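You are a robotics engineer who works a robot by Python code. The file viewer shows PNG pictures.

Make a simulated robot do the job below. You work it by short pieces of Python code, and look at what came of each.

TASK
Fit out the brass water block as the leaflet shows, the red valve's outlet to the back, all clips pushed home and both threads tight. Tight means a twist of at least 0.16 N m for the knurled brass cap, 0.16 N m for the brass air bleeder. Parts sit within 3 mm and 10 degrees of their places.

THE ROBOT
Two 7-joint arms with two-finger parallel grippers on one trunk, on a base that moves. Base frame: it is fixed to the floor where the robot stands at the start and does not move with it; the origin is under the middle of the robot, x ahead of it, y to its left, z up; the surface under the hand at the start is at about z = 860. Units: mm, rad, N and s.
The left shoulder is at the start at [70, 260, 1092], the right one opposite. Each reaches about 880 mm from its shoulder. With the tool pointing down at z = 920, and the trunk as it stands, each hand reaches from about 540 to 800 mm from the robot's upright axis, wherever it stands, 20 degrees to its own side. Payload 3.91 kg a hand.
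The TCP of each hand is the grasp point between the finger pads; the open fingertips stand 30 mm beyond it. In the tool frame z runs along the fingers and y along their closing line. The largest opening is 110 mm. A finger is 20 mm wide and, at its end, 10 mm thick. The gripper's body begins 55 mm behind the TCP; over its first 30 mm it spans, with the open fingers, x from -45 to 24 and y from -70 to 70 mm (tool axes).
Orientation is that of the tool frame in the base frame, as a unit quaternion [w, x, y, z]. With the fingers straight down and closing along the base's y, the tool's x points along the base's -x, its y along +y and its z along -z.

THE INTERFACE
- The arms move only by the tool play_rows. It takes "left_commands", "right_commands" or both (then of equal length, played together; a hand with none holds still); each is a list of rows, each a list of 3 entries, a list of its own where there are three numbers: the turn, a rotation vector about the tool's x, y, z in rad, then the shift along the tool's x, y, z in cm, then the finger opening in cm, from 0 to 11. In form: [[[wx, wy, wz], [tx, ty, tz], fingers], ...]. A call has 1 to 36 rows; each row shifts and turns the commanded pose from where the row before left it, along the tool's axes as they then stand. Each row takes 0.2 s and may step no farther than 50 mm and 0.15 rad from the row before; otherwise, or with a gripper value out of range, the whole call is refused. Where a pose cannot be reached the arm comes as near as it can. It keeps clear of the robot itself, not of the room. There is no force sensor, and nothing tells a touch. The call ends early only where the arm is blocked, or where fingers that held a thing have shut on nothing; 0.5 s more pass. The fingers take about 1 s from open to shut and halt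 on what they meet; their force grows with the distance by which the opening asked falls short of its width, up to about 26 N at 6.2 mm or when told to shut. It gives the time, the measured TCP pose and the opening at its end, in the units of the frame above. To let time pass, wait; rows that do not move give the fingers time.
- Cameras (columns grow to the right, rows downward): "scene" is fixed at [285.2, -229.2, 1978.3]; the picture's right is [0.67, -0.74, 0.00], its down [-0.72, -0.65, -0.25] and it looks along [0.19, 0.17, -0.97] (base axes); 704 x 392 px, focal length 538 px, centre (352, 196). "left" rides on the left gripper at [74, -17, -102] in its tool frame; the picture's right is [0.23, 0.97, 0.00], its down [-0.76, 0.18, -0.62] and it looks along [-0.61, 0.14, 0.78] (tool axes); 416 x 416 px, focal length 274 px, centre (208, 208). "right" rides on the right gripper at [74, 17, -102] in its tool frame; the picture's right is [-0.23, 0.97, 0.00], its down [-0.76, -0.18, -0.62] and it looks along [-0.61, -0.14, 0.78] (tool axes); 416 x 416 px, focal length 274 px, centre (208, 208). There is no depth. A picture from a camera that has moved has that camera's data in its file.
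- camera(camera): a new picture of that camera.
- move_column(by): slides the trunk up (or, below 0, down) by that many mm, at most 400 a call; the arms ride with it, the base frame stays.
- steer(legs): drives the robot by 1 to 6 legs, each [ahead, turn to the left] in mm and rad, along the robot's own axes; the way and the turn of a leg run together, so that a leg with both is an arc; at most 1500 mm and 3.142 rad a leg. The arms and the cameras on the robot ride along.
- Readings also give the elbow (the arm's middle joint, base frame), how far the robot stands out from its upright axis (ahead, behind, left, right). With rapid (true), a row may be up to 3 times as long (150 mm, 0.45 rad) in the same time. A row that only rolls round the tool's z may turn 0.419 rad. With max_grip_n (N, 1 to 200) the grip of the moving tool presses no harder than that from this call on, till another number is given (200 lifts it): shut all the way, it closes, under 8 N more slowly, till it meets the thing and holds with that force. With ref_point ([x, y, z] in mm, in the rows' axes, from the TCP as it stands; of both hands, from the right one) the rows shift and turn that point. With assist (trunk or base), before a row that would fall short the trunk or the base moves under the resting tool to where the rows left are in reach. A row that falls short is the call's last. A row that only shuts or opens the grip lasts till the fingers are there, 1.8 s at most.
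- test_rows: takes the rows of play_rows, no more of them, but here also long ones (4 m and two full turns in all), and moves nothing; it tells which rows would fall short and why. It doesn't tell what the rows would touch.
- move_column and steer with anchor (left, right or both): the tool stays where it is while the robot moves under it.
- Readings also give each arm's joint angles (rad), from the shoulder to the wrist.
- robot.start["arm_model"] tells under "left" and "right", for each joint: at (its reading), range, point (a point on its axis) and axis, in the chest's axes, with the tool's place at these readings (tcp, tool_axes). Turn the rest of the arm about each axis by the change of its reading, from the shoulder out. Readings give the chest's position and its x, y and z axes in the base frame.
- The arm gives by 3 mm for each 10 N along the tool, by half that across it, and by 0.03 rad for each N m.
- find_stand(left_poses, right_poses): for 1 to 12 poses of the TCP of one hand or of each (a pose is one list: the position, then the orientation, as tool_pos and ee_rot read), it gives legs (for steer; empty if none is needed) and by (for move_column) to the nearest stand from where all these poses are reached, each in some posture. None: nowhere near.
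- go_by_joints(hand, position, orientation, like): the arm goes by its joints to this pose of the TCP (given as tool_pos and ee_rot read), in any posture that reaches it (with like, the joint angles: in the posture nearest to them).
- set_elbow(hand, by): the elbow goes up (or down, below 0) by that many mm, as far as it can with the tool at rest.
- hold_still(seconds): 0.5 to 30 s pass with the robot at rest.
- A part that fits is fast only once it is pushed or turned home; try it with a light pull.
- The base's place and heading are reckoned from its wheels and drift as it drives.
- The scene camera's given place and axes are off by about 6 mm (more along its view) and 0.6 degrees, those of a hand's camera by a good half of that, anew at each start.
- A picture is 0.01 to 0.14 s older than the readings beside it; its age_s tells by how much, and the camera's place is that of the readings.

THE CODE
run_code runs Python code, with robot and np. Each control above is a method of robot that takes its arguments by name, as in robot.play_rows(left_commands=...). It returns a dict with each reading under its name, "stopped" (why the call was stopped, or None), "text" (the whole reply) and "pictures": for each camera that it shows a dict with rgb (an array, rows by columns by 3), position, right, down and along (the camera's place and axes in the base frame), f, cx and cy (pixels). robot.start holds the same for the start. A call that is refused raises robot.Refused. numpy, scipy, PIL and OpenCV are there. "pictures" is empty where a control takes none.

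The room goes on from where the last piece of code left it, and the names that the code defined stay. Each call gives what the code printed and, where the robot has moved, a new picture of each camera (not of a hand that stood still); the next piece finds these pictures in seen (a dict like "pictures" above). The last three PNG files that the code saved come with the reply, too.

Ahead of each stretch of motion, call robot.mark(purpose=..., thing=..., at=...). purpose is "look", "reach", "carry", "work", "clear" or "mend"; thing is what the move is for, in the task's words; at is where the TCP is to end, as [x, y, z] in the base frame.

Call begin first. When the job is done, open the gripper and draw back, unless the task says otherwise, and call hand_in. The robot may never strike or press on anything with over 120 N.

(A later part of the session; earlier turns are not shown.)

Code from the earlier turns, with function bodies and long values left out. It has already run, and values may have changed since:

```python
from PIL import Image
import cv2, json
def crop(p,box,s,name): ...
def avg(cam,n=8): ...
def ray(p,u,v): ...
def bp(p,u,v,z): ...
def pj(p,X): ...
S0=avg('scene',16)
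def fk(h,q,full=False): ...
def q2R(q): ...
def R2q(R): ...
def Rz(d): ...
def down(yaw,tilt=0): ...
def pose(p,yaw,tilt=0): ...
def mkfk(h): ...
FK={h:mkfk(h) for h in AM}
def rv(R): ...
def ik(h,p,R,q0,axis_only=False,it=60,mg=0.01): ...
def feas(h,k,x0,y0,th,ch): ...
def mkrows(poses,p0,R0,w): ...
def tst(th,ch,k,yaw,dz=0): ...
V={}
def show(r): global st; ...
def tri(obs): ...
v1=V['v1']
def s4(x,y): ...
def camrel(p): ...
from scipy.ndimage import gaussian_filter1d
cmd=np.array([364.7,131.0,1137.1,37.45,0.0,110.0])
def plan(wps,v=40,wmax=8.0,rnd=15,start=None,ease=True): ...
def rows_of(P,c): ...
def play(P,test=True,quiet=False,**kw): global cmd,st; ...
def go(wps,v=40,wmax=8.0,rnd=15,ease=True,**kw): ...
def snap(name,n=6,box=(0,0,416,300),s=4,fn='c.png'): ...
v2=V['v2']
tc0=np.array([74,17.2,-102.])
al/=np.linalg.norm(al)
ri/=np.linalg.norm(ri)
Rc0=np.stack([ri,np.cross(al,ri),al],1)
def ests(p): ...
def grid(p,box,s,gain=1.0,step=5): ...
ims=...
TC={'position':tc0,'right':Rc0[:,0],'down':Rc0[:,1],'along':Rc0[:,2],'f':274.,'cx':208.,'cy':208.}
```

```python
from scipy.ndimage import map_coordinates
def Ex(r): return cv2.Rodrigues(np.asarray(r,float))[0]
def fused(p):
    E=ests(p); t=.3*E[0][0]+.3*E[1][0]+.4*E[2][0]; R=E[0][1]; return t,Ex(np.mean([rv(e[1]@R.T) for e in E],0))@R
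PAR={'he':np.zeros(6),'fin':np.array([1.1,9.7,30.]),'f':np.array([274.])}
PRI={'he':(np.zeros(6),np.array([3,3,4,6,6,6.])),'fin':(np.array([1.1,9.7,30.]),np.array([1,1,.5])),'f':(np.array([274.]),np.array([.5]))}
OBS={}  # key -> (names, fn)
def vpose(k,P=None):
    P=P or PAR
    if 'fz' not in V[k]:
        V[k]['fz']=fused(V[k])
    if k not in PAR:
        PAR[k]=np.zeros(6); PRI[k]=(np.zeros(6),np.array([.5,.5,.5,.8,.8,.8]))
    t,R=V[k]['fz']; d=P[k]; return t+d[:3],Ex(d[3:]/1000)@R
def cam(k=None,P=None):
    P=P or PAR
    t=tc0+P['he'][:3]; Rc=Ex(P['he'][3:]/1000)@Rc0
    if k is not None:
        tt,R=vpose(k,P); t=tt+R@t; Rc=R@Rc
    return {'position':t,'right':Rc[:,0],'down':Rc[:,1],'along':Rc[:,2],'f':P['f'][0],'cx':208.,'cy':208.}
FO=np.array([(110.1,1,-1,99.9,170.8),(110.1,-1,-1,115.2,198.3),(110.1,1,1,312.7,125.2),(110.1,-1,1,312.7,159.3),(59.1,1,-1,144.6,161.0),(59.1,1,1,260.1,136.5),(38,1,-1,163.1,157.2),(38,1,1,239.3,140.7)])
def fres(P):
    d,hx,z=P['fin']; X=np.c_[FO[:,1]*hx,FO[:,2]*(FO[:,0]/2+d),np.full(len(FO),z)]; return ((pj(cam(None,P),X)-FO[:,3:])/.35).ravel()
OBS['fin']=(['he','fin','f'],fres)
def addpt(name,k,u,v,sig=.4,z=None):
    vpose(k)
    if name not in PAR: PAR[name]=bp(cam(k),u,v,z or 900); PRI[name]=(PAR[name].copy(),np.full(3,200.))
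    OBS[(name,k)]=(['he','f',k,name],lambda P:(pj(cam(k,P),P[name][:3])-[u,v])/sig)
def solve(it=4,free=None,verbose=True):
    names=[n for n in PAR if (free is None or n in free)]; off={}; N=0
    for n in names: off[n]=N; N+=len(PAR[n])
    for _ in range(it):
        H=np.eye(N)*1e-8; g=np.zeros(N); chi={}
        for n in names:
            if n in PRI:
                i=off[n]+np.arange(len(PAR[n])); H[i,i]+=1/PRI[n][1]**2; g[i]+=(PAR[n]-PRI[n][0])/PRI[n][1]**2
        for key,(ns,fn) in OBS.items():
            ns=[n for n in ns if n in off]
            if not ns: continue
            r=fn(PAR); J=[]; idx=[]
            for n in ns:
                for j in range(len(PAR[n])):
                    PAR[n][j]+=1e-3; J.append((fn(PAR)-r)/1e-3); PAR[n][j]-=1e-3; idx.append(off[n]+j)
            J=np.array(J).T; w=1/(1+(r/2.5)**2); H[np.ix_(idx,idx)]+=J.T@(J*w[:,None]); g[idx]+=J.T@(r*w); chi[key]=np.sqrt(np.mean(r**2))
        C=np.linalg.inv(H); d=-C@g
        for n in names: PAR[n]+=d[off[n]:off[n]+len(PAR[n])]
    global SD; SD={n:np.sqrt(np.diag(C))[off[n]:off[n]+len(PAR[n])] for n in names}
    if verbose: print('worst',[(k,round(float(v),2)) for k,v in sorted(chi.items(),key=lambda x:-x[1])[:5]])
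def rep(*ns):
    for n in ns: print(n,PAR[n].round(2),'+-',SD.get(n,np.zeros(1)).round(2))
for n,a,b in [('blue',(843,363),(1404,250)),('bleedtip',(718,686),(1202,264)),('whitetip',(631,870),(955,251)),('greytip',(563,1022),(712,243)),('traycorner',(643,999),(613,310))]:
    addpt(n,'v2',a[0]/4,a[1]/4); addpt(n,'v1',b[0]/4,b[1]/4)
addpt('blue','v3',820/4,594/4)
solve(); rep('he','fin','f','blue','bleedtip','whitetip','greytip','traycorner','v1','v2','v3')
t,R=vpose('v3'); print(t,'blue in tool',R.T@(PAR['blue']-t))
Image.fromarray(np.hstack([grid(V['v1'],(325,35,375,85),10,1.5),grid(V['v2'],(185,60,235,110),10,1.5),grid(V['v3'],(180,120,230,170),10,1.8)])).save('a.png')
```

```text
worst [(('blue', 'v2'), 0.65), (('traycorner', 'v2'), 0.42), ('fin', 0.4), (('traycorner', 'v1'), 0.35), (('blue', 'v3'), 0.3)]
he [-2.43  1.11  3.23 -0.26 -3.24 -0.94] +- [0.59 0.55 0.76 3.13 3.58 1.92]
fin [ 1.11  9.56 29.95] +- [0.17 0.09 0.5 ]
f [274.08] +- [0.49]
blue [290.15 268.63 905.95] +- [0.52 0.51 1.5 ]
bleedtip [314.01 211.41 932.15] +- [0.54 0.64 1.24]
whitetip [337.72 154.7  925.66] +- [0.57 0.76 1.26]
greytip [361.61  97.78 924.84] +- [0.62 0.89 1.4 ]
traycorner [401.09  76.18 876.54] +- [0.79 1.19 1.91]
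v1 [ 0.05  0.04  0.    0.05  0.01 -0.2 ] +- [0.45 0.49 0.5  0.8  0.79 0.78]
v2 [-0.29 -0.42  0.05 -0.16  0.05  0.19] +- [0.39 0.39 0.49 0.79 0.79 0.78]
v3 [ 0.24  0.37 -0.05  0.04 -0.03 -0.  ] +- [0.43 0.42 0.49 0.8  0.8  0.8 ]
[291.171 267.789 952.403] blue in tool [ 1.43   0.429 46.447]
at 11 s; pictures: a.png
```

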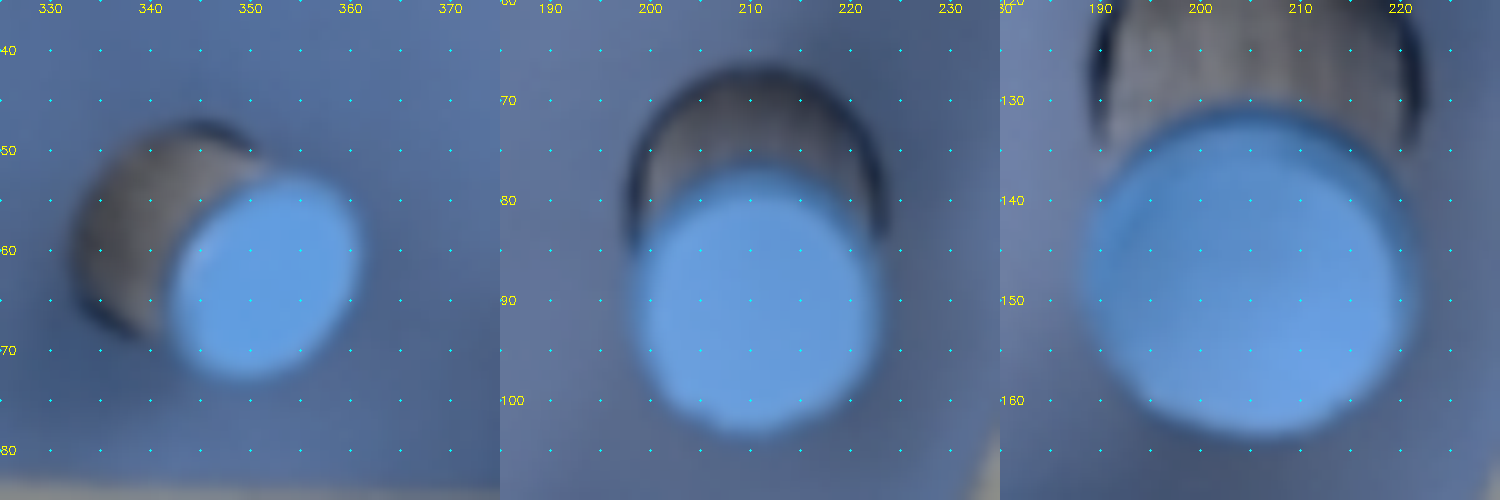

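```python
addpt('blue','v2',210.7,91.2); addpt('blue','v3',205,149.2); addpt('blue','v1',351.7,62.9)
go([(288.5,269.8,929.6,-30,0,32)],v=20)
v4=snap('v4')
def pe(k):
    p=V[k]
    for t,R in ests(p): print('   ',t-p['cmd'][:3],1000*rv(R@down(*p['cmd'][3:5]).T))
pe('v4')
Image.fromarray(grid(v4,(160,130,250,210),12,1.8)).save('a.png')
```

```text
t 11.7 stopped None pos [289.3, 266.9, 928.3] yaw -29.91 z [ 0.001 -0.004 -1.   ] w 33.2
   q [1.562, -0.175, -2.035, 1.71, -1.115, -0.066, -1.665] chest [-1.2, 0.3, 1318.2] base [-1.6, -0.2, 0.656]
   cmd [288.5 269.8 929.6 -30.    0.   32. ] meas-cmd [ 0.8 -2.9 -1.3] rot(mrad) [-4.4 -0.9  1.6] w 33.2
    [ 0.8 -2.9 -1.3] [-4.382 -0.897  1.621]
    [ 1.373 -1.323 -1.989] [-5.822  1.661  2.998]
    [-0.405 -1.285  1.095] [-4.703  0.98   2.466]
at 12 s; pictures: scene, right, c.png, a.png
```

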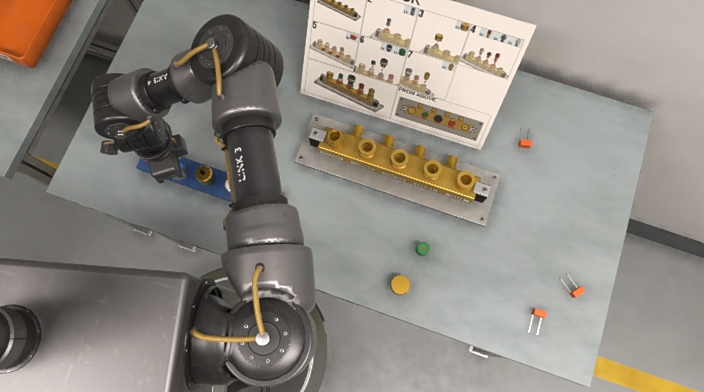

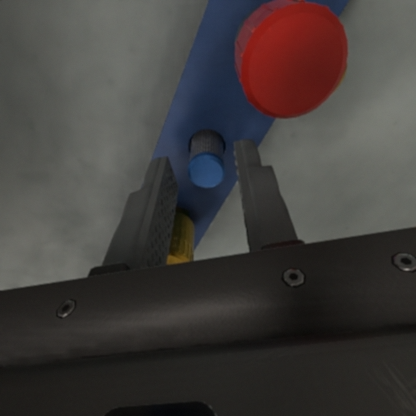

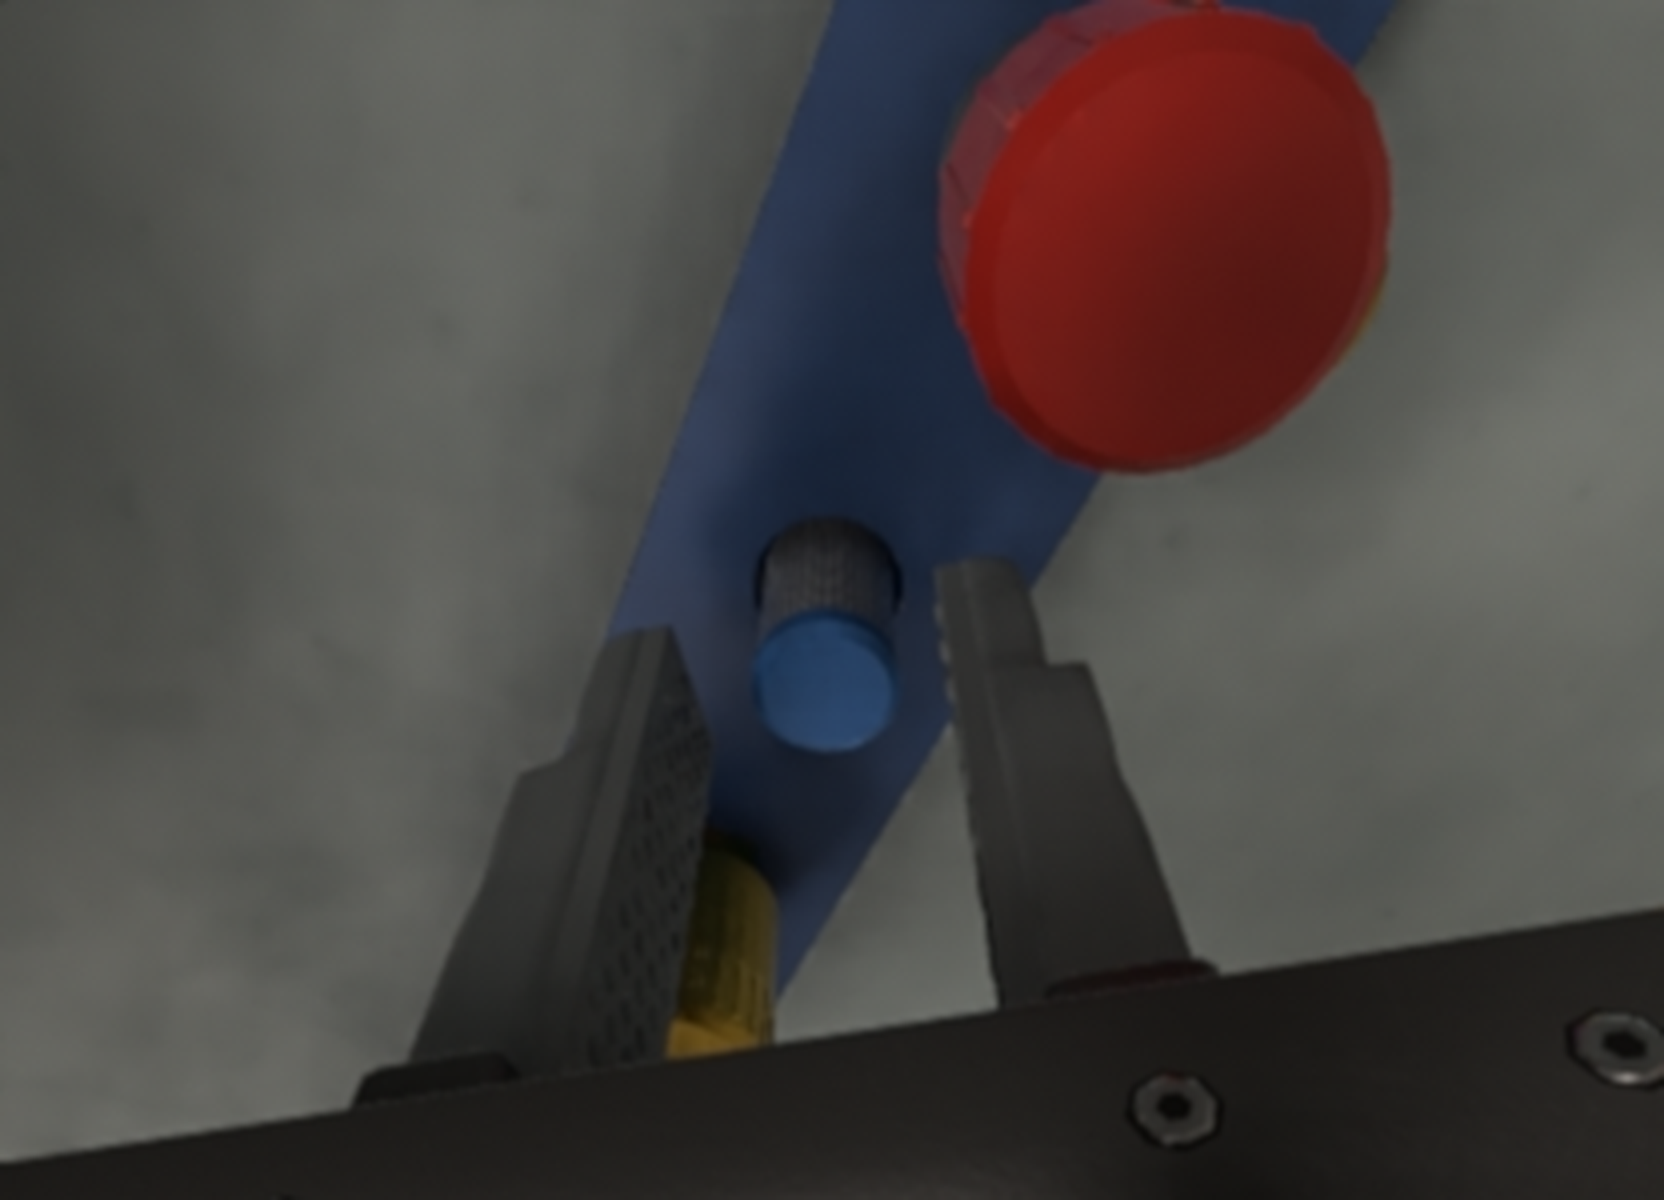

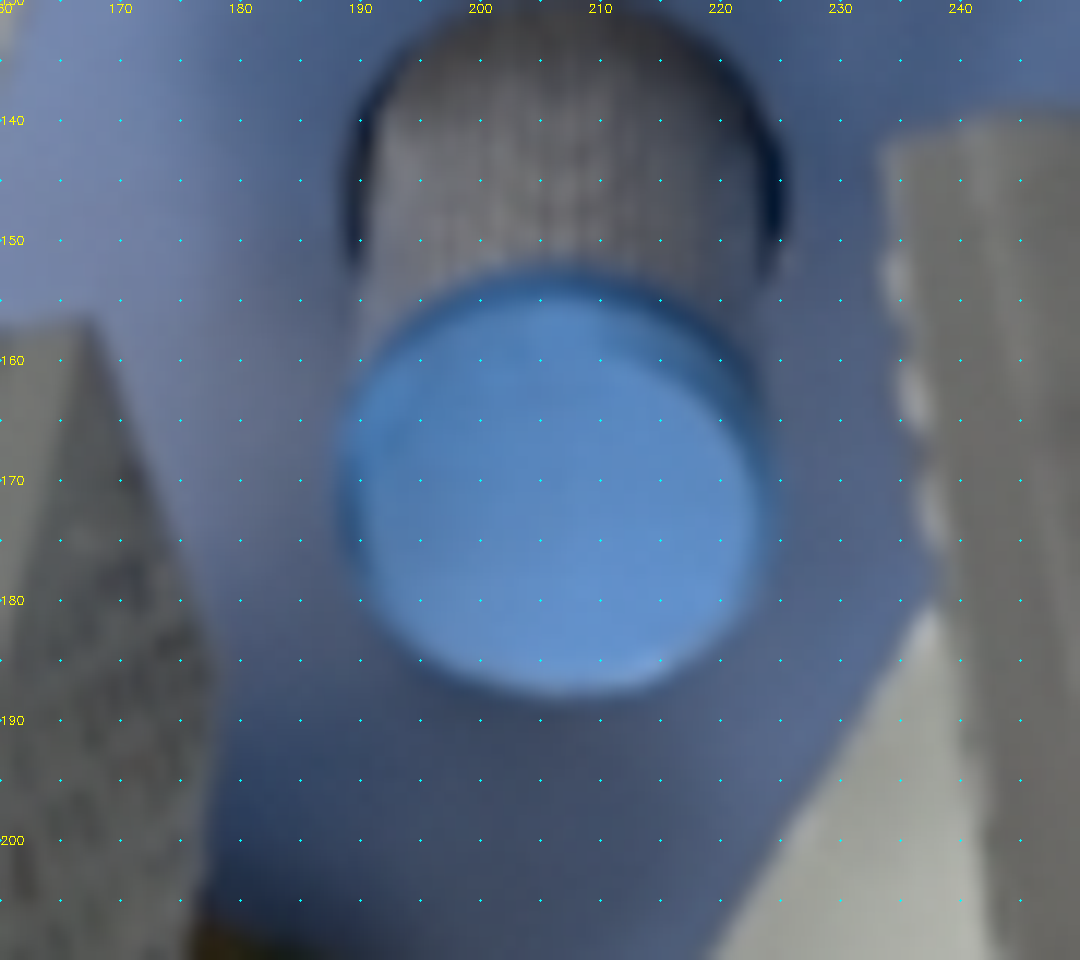

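```python
addpt('blue','v4',206.3,171.9)
def circ(c,ang): a=np.radians(ang); return np.c_[c[0]+c[3]*np.cos(a),c[1]+c[3]*np.sin(a),np.full(len(a),c[2])]
def edges(p,uv,n,win=2.5,sign=0,wv=None,thr=2):
    s=np.arange(-win-1,win+1.01,.125); X=uv[:,None,:]+s[None,:,None]*n[:,None,:]
    if 'spl' not in p:
        from scipy.ndimage import spline_filter; p['spl']=[spline_filter(p['f32'][...,c]) for c in range(3)]
    I=np.stack([map_coordinates(p['spl'][c],[X[...,1]-.5,X[...,0]-.5],order=3,prefilter=False,mode='mirror') for c in range(3)],-1)
    G=gaussian_filter1d(I,3,axis=1,order=1)*8
    g=np.linalg.norm(G,axis=2)/1.73 if (sign==0 and wv is None) else (G@(np.array(wv) if wv is not None else np.ones(3)/3))*(sign or 1)
    g=g[:,8:-8]; s=s[8:-8]; i=g.argmax(1); ok=(i>0)&(i<len(s)-1)&(g.max(1)>thr)&(uv>3).all(1)&(uv<413).all(1)
    return uv+s[i][:,None]*n,ok
def occl(k,uv):
    w=V[k]['st']['right_width']/2+.6; c=cam(); m=np.zeros((416,416),np.uint8)
    for sg in(-1,1):
        for (z0,z1,t0,t1,hx) in[(31,10,10,12,11),(12,-55,16,23,12)]:
            X=[[x,sg*(w+y),z] for x in(-hx,hx) for z,tt in((z0,t0),(z1,t1)) for y in(0,tt)]
            cv2.fillConvexPoly(m,cv2.convexHull(np.round(pj(c,X)-.5).astype(np.int32)),1)
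    cv2.fillConvexPoly(m,np.array([[0,287],[416,225],[416,416],[0,416]],np.int32),1); m=cv2.dilate(m,np.ones((3,3),np.uint8))
    i=np.clip(uv.astype(int),0,415); return m[i[:,1],i[:,0]]>0
CIR={}; EDG={}
def defcirc(name,axis,z,r,xy=None,sz=20,sr=5):
    if axis not in PAR: PAR[axis]=np.array(xy,float); PRI[axis]=(PAR[axis].copy(),np.full(2,50.))
    zr=name.split('@')[0]
    if zr not in PAR: PAR[zr]=np.array([z,r],float); PRI[zr]=(PAR[zr].copy(),np.array([sz,sr],float))
    CIR[name]=(axis,zr)
def cval(name,P=None):
    P=P or PAR; a,zr=CIR[name]; return np.r_[P[a][:2],P[zr]]
def addcirc(name,k,arc=(-180,180),win=2.5,sign=0,wv=None,sig=.7,tool=False,shift=(0,0),thr=2,step=10):
    # arc: degrees, 0 = side far from the camera
    kk=None if tool else k; c=cam(kk); C=cval(name); a0=np.degrees(np.arctan2(C[1]-c['position'][1],C[0]-c['position'][0]))
    ang=a0+np.concatenate([np.arange(arc[i],arc[i+1]+.1,step) for i in range(0,len(arc),2)])
    uv=pj(c,circ(C,ang)); tg=pj(c,circ(C,ang+1))-pj(c,circ(C,ang-1)); n=np.c_[tg[:,1],-tg[:,0]]; n/=np.linalg.norm(n,axis=1)[:,None]
    n*=np.sign(((uv-pj(c,C[:3]))*n).sum(1))[:,None]
    e,ok=edges(V[k],uv+shift,n,win,sign,wv,thr); ok&=~occl(k,e); e,n,ang=e[ok],n[ok],ang[ok]; EDG[(name,k)]=(e,tool)
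    if len(e)<3: OBS.pop((name,k),None); return
    OBS[(name,k)]=(['he','f',*CIR[name]]+([] if tool else [k]),lambda P:((pj(cam(kk,P),circ(cval(name,P),ang))-e)*n).sum(1)/sig)
def ov(k,ctr,half=30,s=8,gain=1.5,extra=(),pts=()):
    c=cam(k); uv=pj(c,ctr) if len(ctr)==3 else ctr; u,v=int(uv[0]),int(uv[1]); box=(u-half,v-half,u+half,v+half); im=grid(V[k],box,s,gain,step=10)
    tf=lambda X:np.round((X-box[:2])*s*16).astype(np.int32)
    for (name,kk),(e,tool) in EDG.items():
        if kk==k:
            if name in CIR: cv2.polylines(im,[tf(pj(cam(None if tool else k),circ(cval(name),np.arange(0,361,5))))],False,(0,255,0),1,cv2.LINE_AA,4)
            for x in tf(e): cv2.circle(im,(int(x[0]),int(x[1])),32,(255,0,255),-1,cv2.LINE_AA,4)
    for X in extra: cv2.polylines(im,[tf(pj(c,X))],False,(255,255,255),1,cv2.LINE_AA,4)
    return im
def tile(ims,fn='a.png',nc=3):
    h=max(i.shape[0] for i in ims); w=max(i.shape[1] for i in ims); nc=min(nc,len(ims)); nr=-(-len(ims)//nc); A=np.zeros((nr*h,nc*w,3),np.uint8)
    for j,i in enumerate(ims): A[j//nc*h:j//nc*h+i.shape[0],j%nc*w:j%nc*w+i.shape[1]]=i
    Image.fromarray(A).save(fn)
X,_=tri([(cam('v3'),1104/4,172/4),(cam('v4'),1178/4,241/4),(cam('v1'),1690/4,285/4)]); print(X,_)
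defcirc('redrim','redax',X[2],16,X[:2])
for w in(5,2.5,1.5):
    for k in('v2','v3','v4'): addcirc('redrim',k,(-90,90),win=w,wv=(-1,1,0))
    solve()
rep('he','fin','blue','redax','redrim','v1','v2','v3','v4')
t,R=vpose('v4'); print(t,'blue in tool',R.T@(PAR['blue']-t))
tile([ov(k,cval('redrim')[:3],65,4) for k in('v1','v2','v3','v4')])
```

```text
[267.134 327.071 932.285] [array([-0.04, -0.7 ]), array([-1.05,  0.38]), array([-0.08,  0.39])]
worst [(('blue', 'v3'), 0.82), (('blue', 'v4'), 0.63), (('traycorner', 'v2'), 0.49), ('fin', 0.42), (('blue', 'v2'), 0.41)]
worst [(('blue', 'v3'), 0.6), (('blue', 'v4'), 0.54), (('traycorner', 'v2'), 0.49), (('blue', 'v2'), 0.43), ('fin', 0.43)]
worst [(('blue', 'v3'), 0.58), (('blue', 'v4'), 0.54), (('traycorner', 'v2'), 0.49), (('blue', 'v2'), 0.44), (('redrim', 'v4'), 0.43)]
he [-2.72  1.4   3.01  1.41 -0.67 -0.3 ] +- [0.55 0.51 0.75 2.88 3.19 1.87]
fin [ 1.14  9.55 29.96] +- [0.17 0.09 0.5 ]
blue [289.97 268.54 906.23] +- [0.47 0.46 1.25]
redax [265.85 325.54] +- [0.48 0.4 ]
redrim [941.7   14.96] +- [1.48 0.21]
v1 [ 0.05 -0.05 -0.05 -0.02  0.02 -0.19] +- [0.44 0.48 0.49 0.8  0.79 0.78]
v2 [-0.39 -0.4  -0.01 -0.15  0.05  0.24] +- [0.37 0.34 0.48 0.79 0.79 0.77]
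v3 [ 0.16  0.38 -0.21  0.07  0.05 -0.12] +- [0.32 0.3  0.41 0.8  0.8  0.79]
v4 [ 0.18  0.08  0.26 -0.04 -0.06  0.08] +- [0.37 0.31 0.41 0.8  0.8  0.79]
[289.169 268.099 929.311] blue in tool [-0.425  0.884 23.081]
at 12 s; pictures: a.png
```

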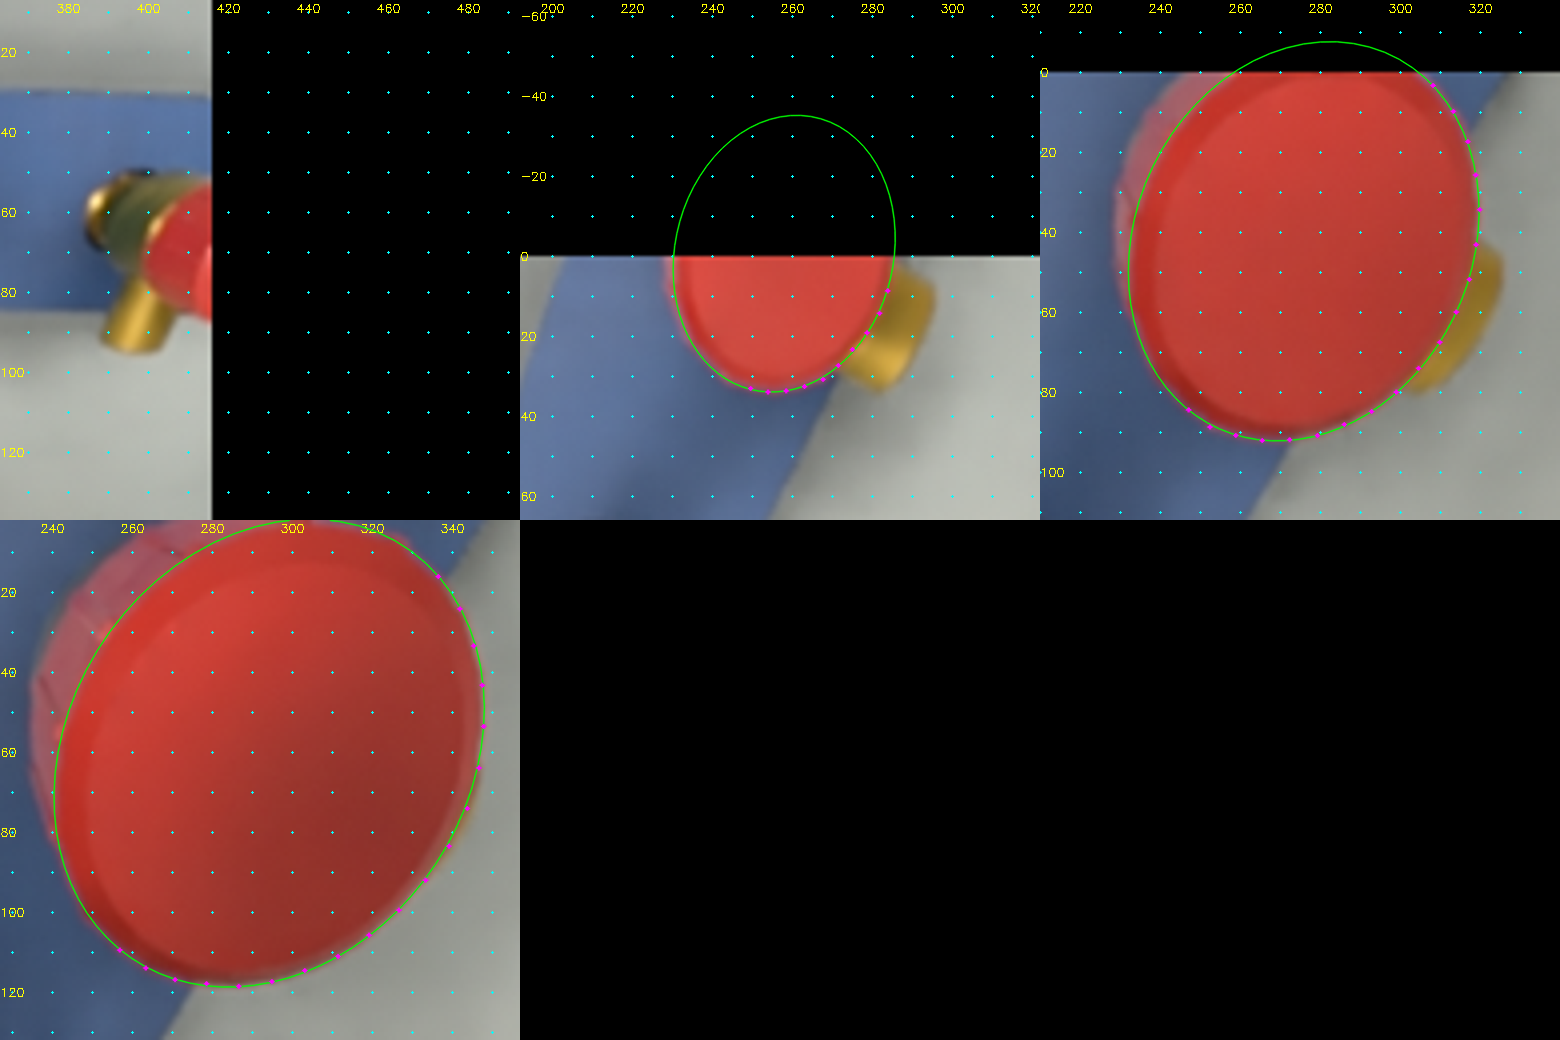

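```python
def grip(w,**kw):
    c=cmd.copy(); c[5]=w; return play([c],test=False,quiet=True,**kw)
c=cmd.copy(); c[:3]+=[.7,.4,-2.5]; c2=c.copy(); c2[5]=0
play([c,c2],max_grip_n=16)
snap('v5',fn=None)
print(st['right_width'])
assert 13<st['right_width']<22
robot.mark(purpose='carry',thing='blue strainer',at=[550,62,972])
go([(None,None,1000),(440,150,1050,-30)],rnd=12)
snap('v6')
tile([grid(V[k],(160,110,250,210),8,1.6) for k in('v5','v6')])
```

```text
t 13.0 stopped None pos [288.2, 268.3, 926.7] yaw -29.91 z [ 0.002 -0.001 -1.   ] w 18.2
   q [1.557, -0.178, -2.039, 1.709, -1.115, -0.077, -1.662] chest [-1.1, 0.4, 1318.2] base [-1.6, -0.2, 0.656]
   cmd [289.2 270.2 927.1 -30.    0.    0. ] meas-cmd [-1.  -1.9 -0.4] rot(mrad) [-0.5 -1.9  1.6] w 18.2
18.2
t 15.2 stopped None pos [440.3, 148.6, 1049.2] yaw -29.91 z [ 0.002 -0.001 -1.   ] w 18.2
   q [1.834, 0.365, -1.972, 2.1, -1.189, 0.063, -1.838] chest [-0.5, 0.5, 1317.6] base [-1.7, -0.2, 0.656]
   cmd [ 440.  150. 1050.  -30.    0.    0.] meas-cmd [ 0.3 -1.4 -0.8] rot(mrad) [-0.5 -1.9  1.6] w 18.2
at 15 s; pictures: scene, right, c.png, a.png
```

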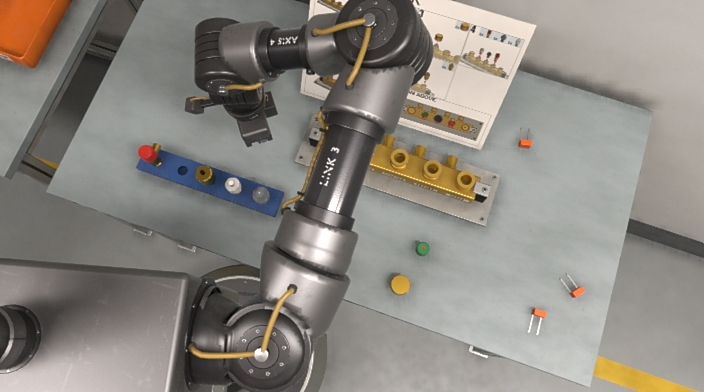

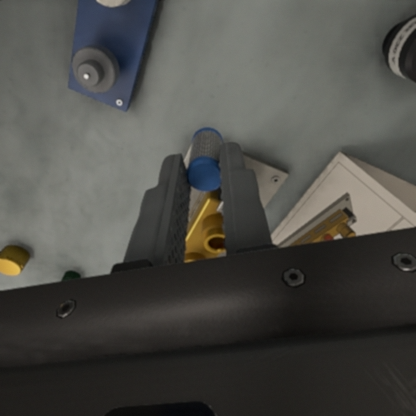

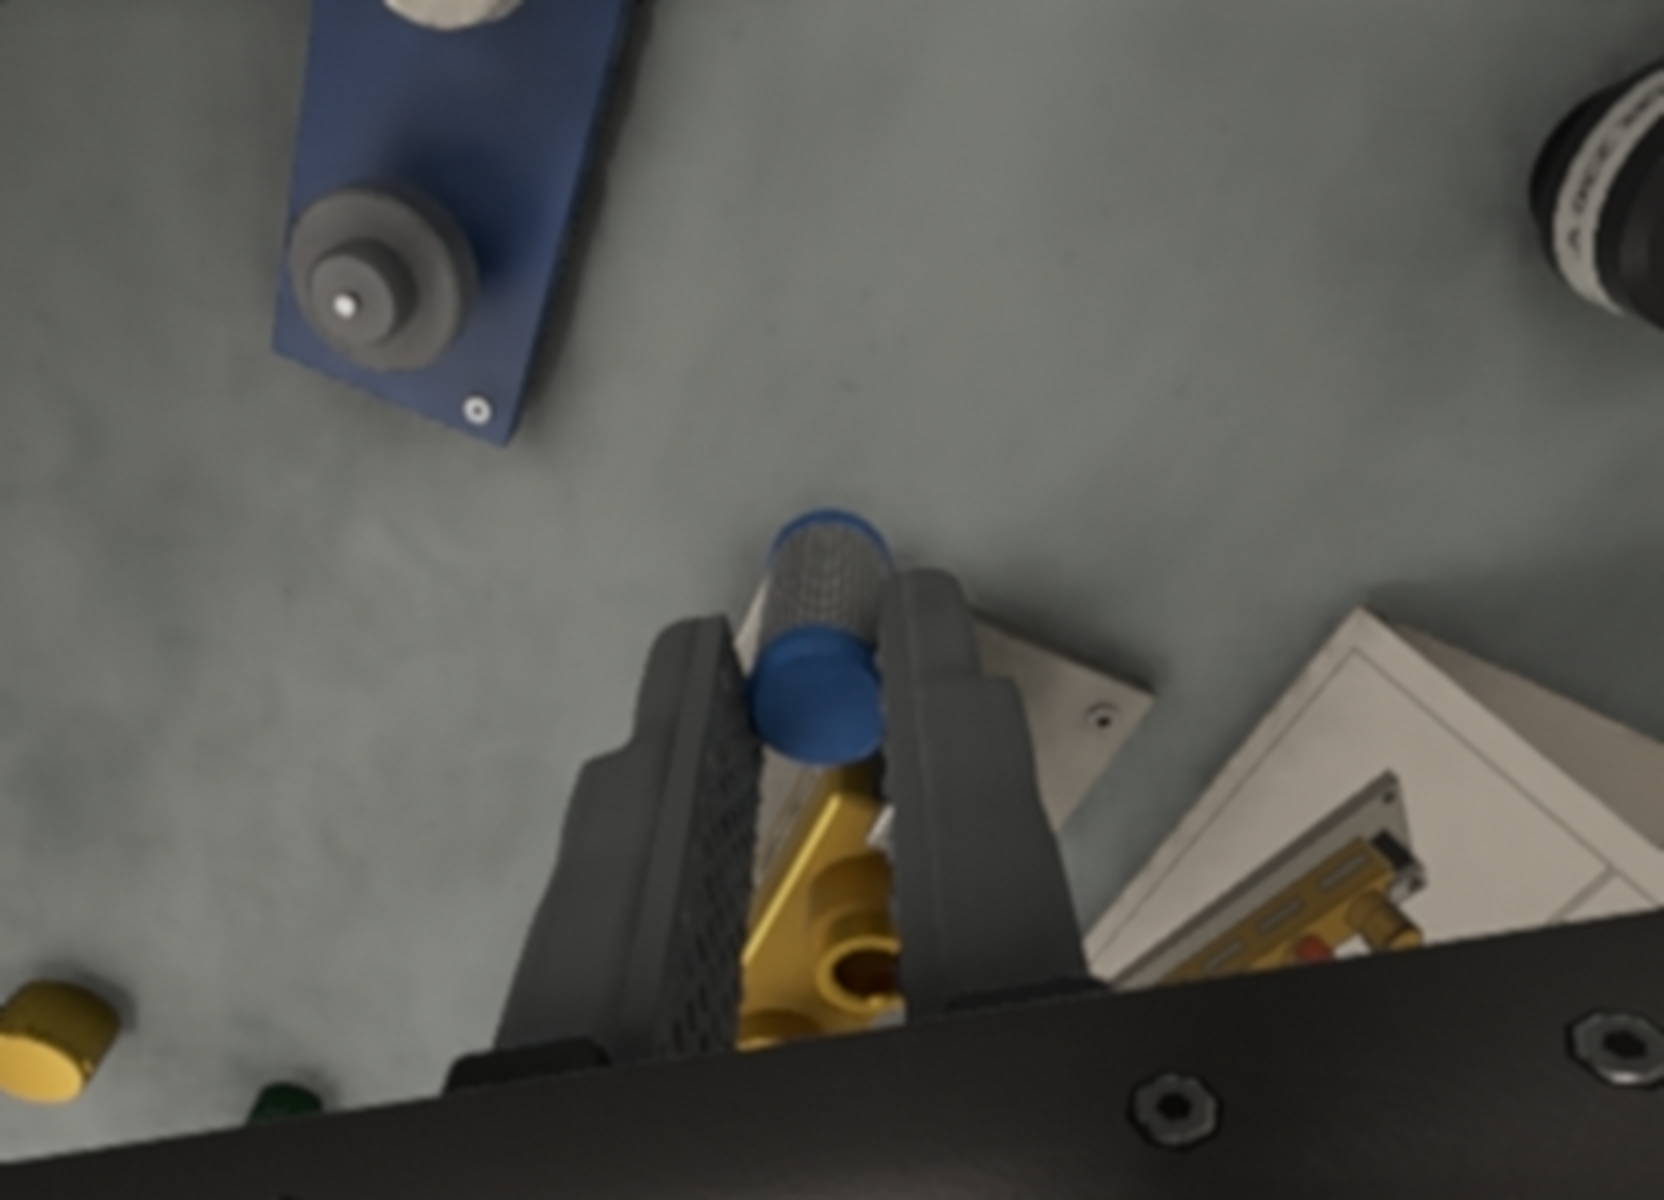

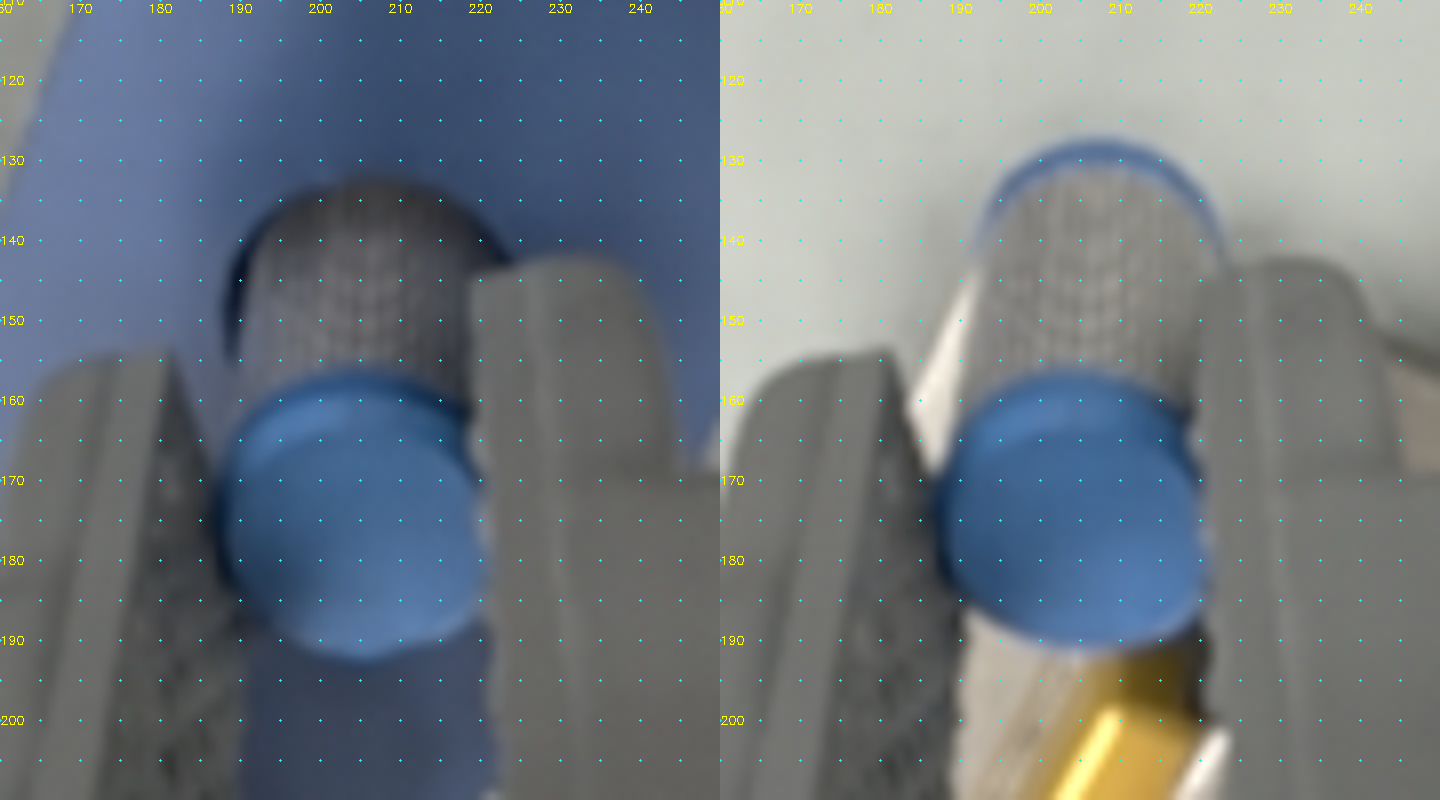

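```python
def ap(name,k,x,y,**kw): addpt(name,k,x/4,y/4,**kw)
ap('greytip','v6',345,305); ap('trayscrew','v6',477,410); ap('trayscrew','v1',634,285); ap('traycorner','v6',505,446,sig=.7)
ap('sbl','v6',1102,717); ap('sbl','v1',637,780); ap('leafl','v6',1360,606,sig=.6); ap('leafl','v1',783,866,sig=.6)
for w in(2.5,1.5): addcirc('redrim','v5',(-90,90),win=w,wv=(-1,1,0)); solve()
rep('he','greytip','trayscrew','traycorner','sbl','leafl','blue','v5','v6')
print(tri([(S0,*s4(860,343)),(cam('v6'),868/4,975/4)]))
for z in(930,935,940): print(bp(cam('v6'),868/4,975/4,z),bp(cam('v1'),191/4,770/4,z))
```

```text
worst [(('traycorner', 'v1'), 0.59), (('blue', 'v3'), 0.56), (('blue', 'v4'), 0.54), (('traycorner', 'v2'), 0.47), ('fin', 0.46)]
worst [(('traycorner', 'v1'), 0.59), (('blue', 'v3'), 0.56), (('blue', 'v4'), 0.54), (('traycorner', 'v2'), 0.47), ('fin', 0.46)]
he [-2.65  1.6   3.1   2.66 -1.43  0.06] +- [0.52 0.41 0.74 2.27 2.84 1.7 ]
greytip [361.53  97.1  924.4 ] +- [0.46 0.56 1.14]
trayscrew [390.85  79.26 880.32] +- [0.57 0.74 1.9 ]
traycorner [401.04  75.2  875.87] +- [0.63 0.77 1.55]
sbl [571.72 137.19 870.96] +- [2.2  0.85 3.38]
leafl [592.04 210.58 868.26] +- [4.21 1.04 5.78]
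blue [290.09 268.47 906.15] +- [0.42 0.4  1.07]
v5 [-0.06 -0.04 -0.1  -0.03 -0.01  0.01] +- [0.34 0.26 0.4  0.8  0.8  0.8 ]
v6 [ 0.02  0.   -0.17 -0.    0.08  0.1 ] +- [0.42 0.41 0.47 0.79 0.79 0.79]
(array([554.259,  59.77 , 940.505]), [array([-0.25,  1.2 ]), array([2.06, 1.04])])
[559.857  52.069 930.   ] [585.84   -8.857 930.   ]
[555.886  55.468 935.   ] [581.103  -7.044 935.   ]
[551.914  58.866 940.   ] [576.367  -5.231 940.   ]
at 15 s; pictures: none, as the robot has not moved
```

```python
go([(555,58,1040,-30)])
snap('v7')
pe('v7')
```

```text
t 16.9 stopped None pos [556.0, 56.9, 1038.1] yaw -29.91 z [ 0.003 -0.003 -1.   ] w 18.2
   q [1.854, 0.703, -2.084, 1.997, -1.19, 0.061, -2.286] chest [-0.1, -0.6, 1319.9] base [-1.7, -0.2, 0.656]
   cmd [ 555.   58. 1040.  -30.    0.    0.] meas-cmd [ 1.  -1.1 -1.9] rot(mrad) [-3.  -3.3  1.6] w 18.2
    [ 1.  -1.1 -1.9] [-2.968 -3.347  1.621]
    [ 2.093 -0.014 -1.372] [-2.031 -2.202  1.592]
    [ 0.245 -1.209 -1.602] [-1.997 -4.396  3.321]
at 17 s; pictures: scene, right, c.png
```

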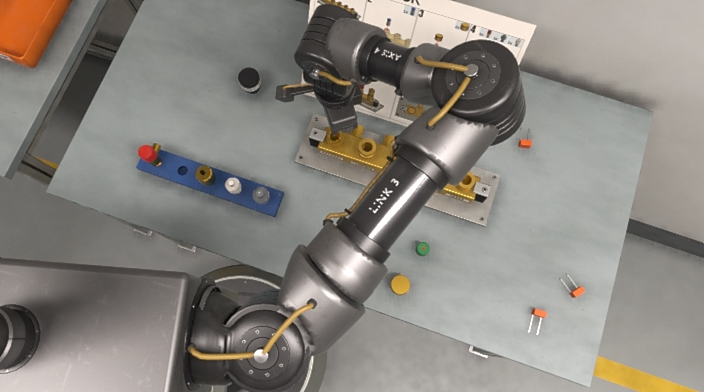

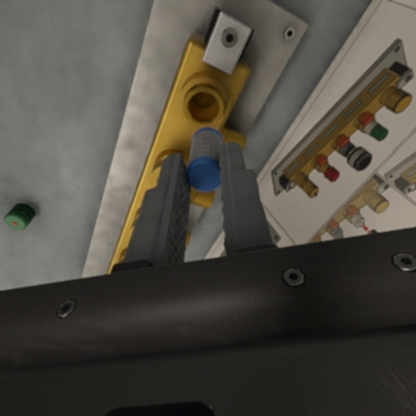

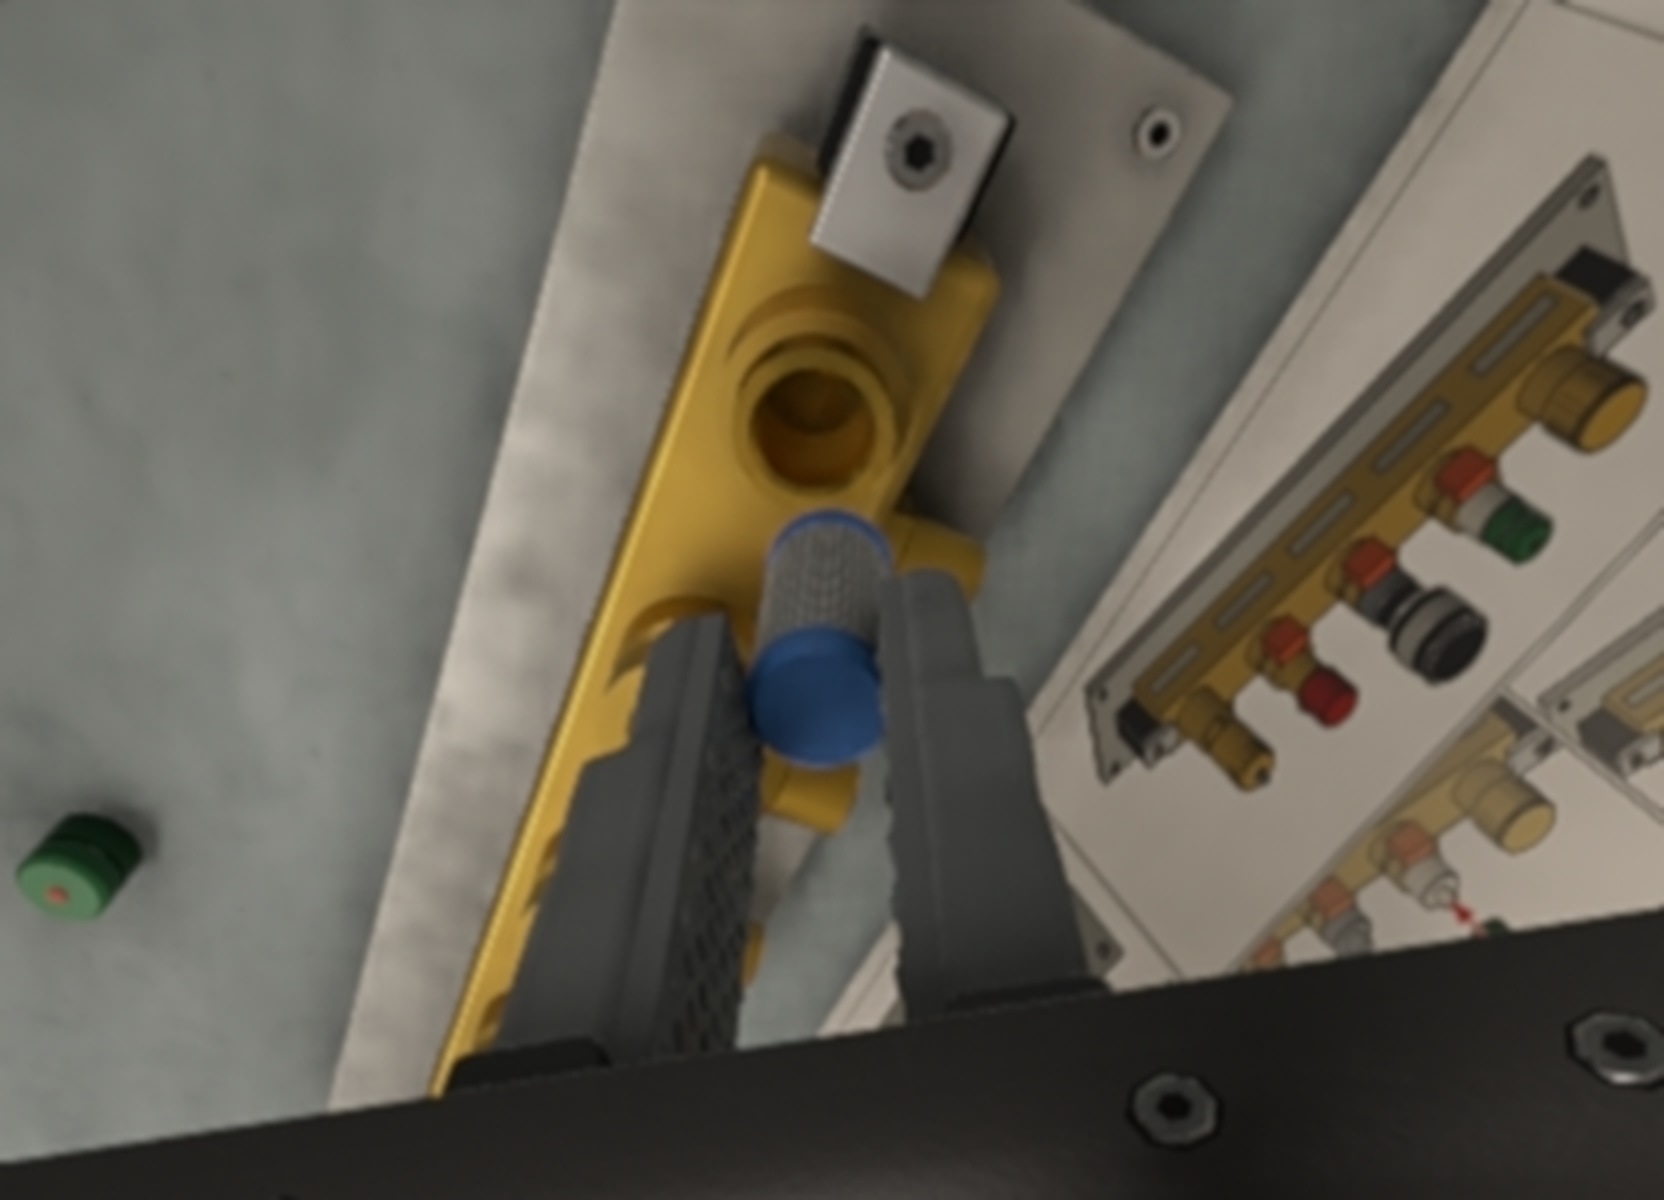

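```python
ap('sbl','v7',1158,133); ap('clampl','v7',918,151); ap('clampl','v1',552,745)
ap('clc1','v7',811,240,sig=.6); ap('clc1','v1',492,715,sig=.6); ap('clc2','v7',921,299,sig=.6); ap('clc2','v1',502,770,sig=.6)
solve(); X,e=tri([(cam('v7'),814/4,427/4),(cam('v6'),868/4,975/4)]); print(X,e)
defcirc('p1in','P1',X[2],11.5,X[:2]); defcirc('p1out','P1',X[2],15)
defcirc('st_top','st_ax',21.5,9.5,[-.3,0],sz=1.2); defcirc('st_bot','st_ax',61,9.5,sr=.3)
PRI['st_ax']=(np.array([-.3,0]),np.array([.6,.5]))
for w in(2.5,1.5):
    for k in('v6','v7'): addcirc('p1in',k,win=w,sign=1); addcirc('p1out',k,(100,260),win=w,sign=-1)
    addcirc('st_top','v7',(-80,80),win=w,wv=(1,0,-1),tool=True); addcirc('st_bot','v7',(95,265),win=w,wv=(1,0,-1),tool=True);addcirc('st_bot','v6',(95,265),win=w,sign=1,tool=True)
    solve()
rep('he','sbl','clampl','clc1','clc2','P1','p1in','p1out','st_ax','st_top','st_bot','v6','v7')
tile([ov(k,cval('p1in')[:3],30,10,1.3) for k in('v6','v7')]+[ov('v7',(205,160),40,8)],nc=2)
print(vpose('v7')[0])
```

```text
worst [(('clc2', 'v1'), 0.7), (('traycorner', 'v1'), 0.61), (('blue', 'v4'), 0.57), (('blue', 'v3'), 0.55), (('sbl', 'v1'), 0.54)]
[548.063  62.374 945.044] [array([-0.46,  0.05]), array([ 0.3 , -0.03])]
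worst [(('p1in', 'v7'), 1.04), (('st_top', 'v7'), 0.93), (('p1in', 'v6'), 0.81), (('traycorner', 'v1'), 0.67), (('blue', 'v4'), 0.62)]
worst [(('st_top', 'v7'), 0.97), (('p1in', 'v7'), 0.92), (('p1in', 'v6'), 0.84), (('traycorner', 'v1'), 0.69), (('blue', 'v4'), 0.64)]
he [-2.42  1.91  3.49  4.61 -3.73  1.  ] +- [0.49 0.37 0.72 2.14 2.49 1.45]
sbl [570.03 137.03 873.85] +- [0.83 0.57 1.74]
clampl [532.98 101.18 919.23] +- [0.67 0.5  1.8 ]
clc1 [530.53  78.51 917.81] +- [0.77 0.62 2.19]
clc2 [551.1   86.8  919.07] +- [0.97 0.62 2.44]
P1 [549.53  61.62] +- [0.66 0.59]
p1in [943.61  10.79] +- [1.43 0.11]
p1out [943.72  14.11] +- [1.43 0.23]
st_ax [-0.8   0.98] +- [0.54 0.18]
st_top [20.86 10.32] +- [1.14 0.93]
st_bot [58.63  9.73] +- [1.42 0.16]
v6 [-0.19 -0.22  0.01 -0.12 -0.04 -0.14] +- [0.36 0.36 0.45 0.79 0.78 0.78]
v7 [ 0.29  0.21 -0.26 -0.01 -0.05  0.  ] +- [0.44 0.4  0.48 0.79 0.8  0.8 ]
[ 556.319   57.397 1038.118]
at 17 s; pictures: a.png
```

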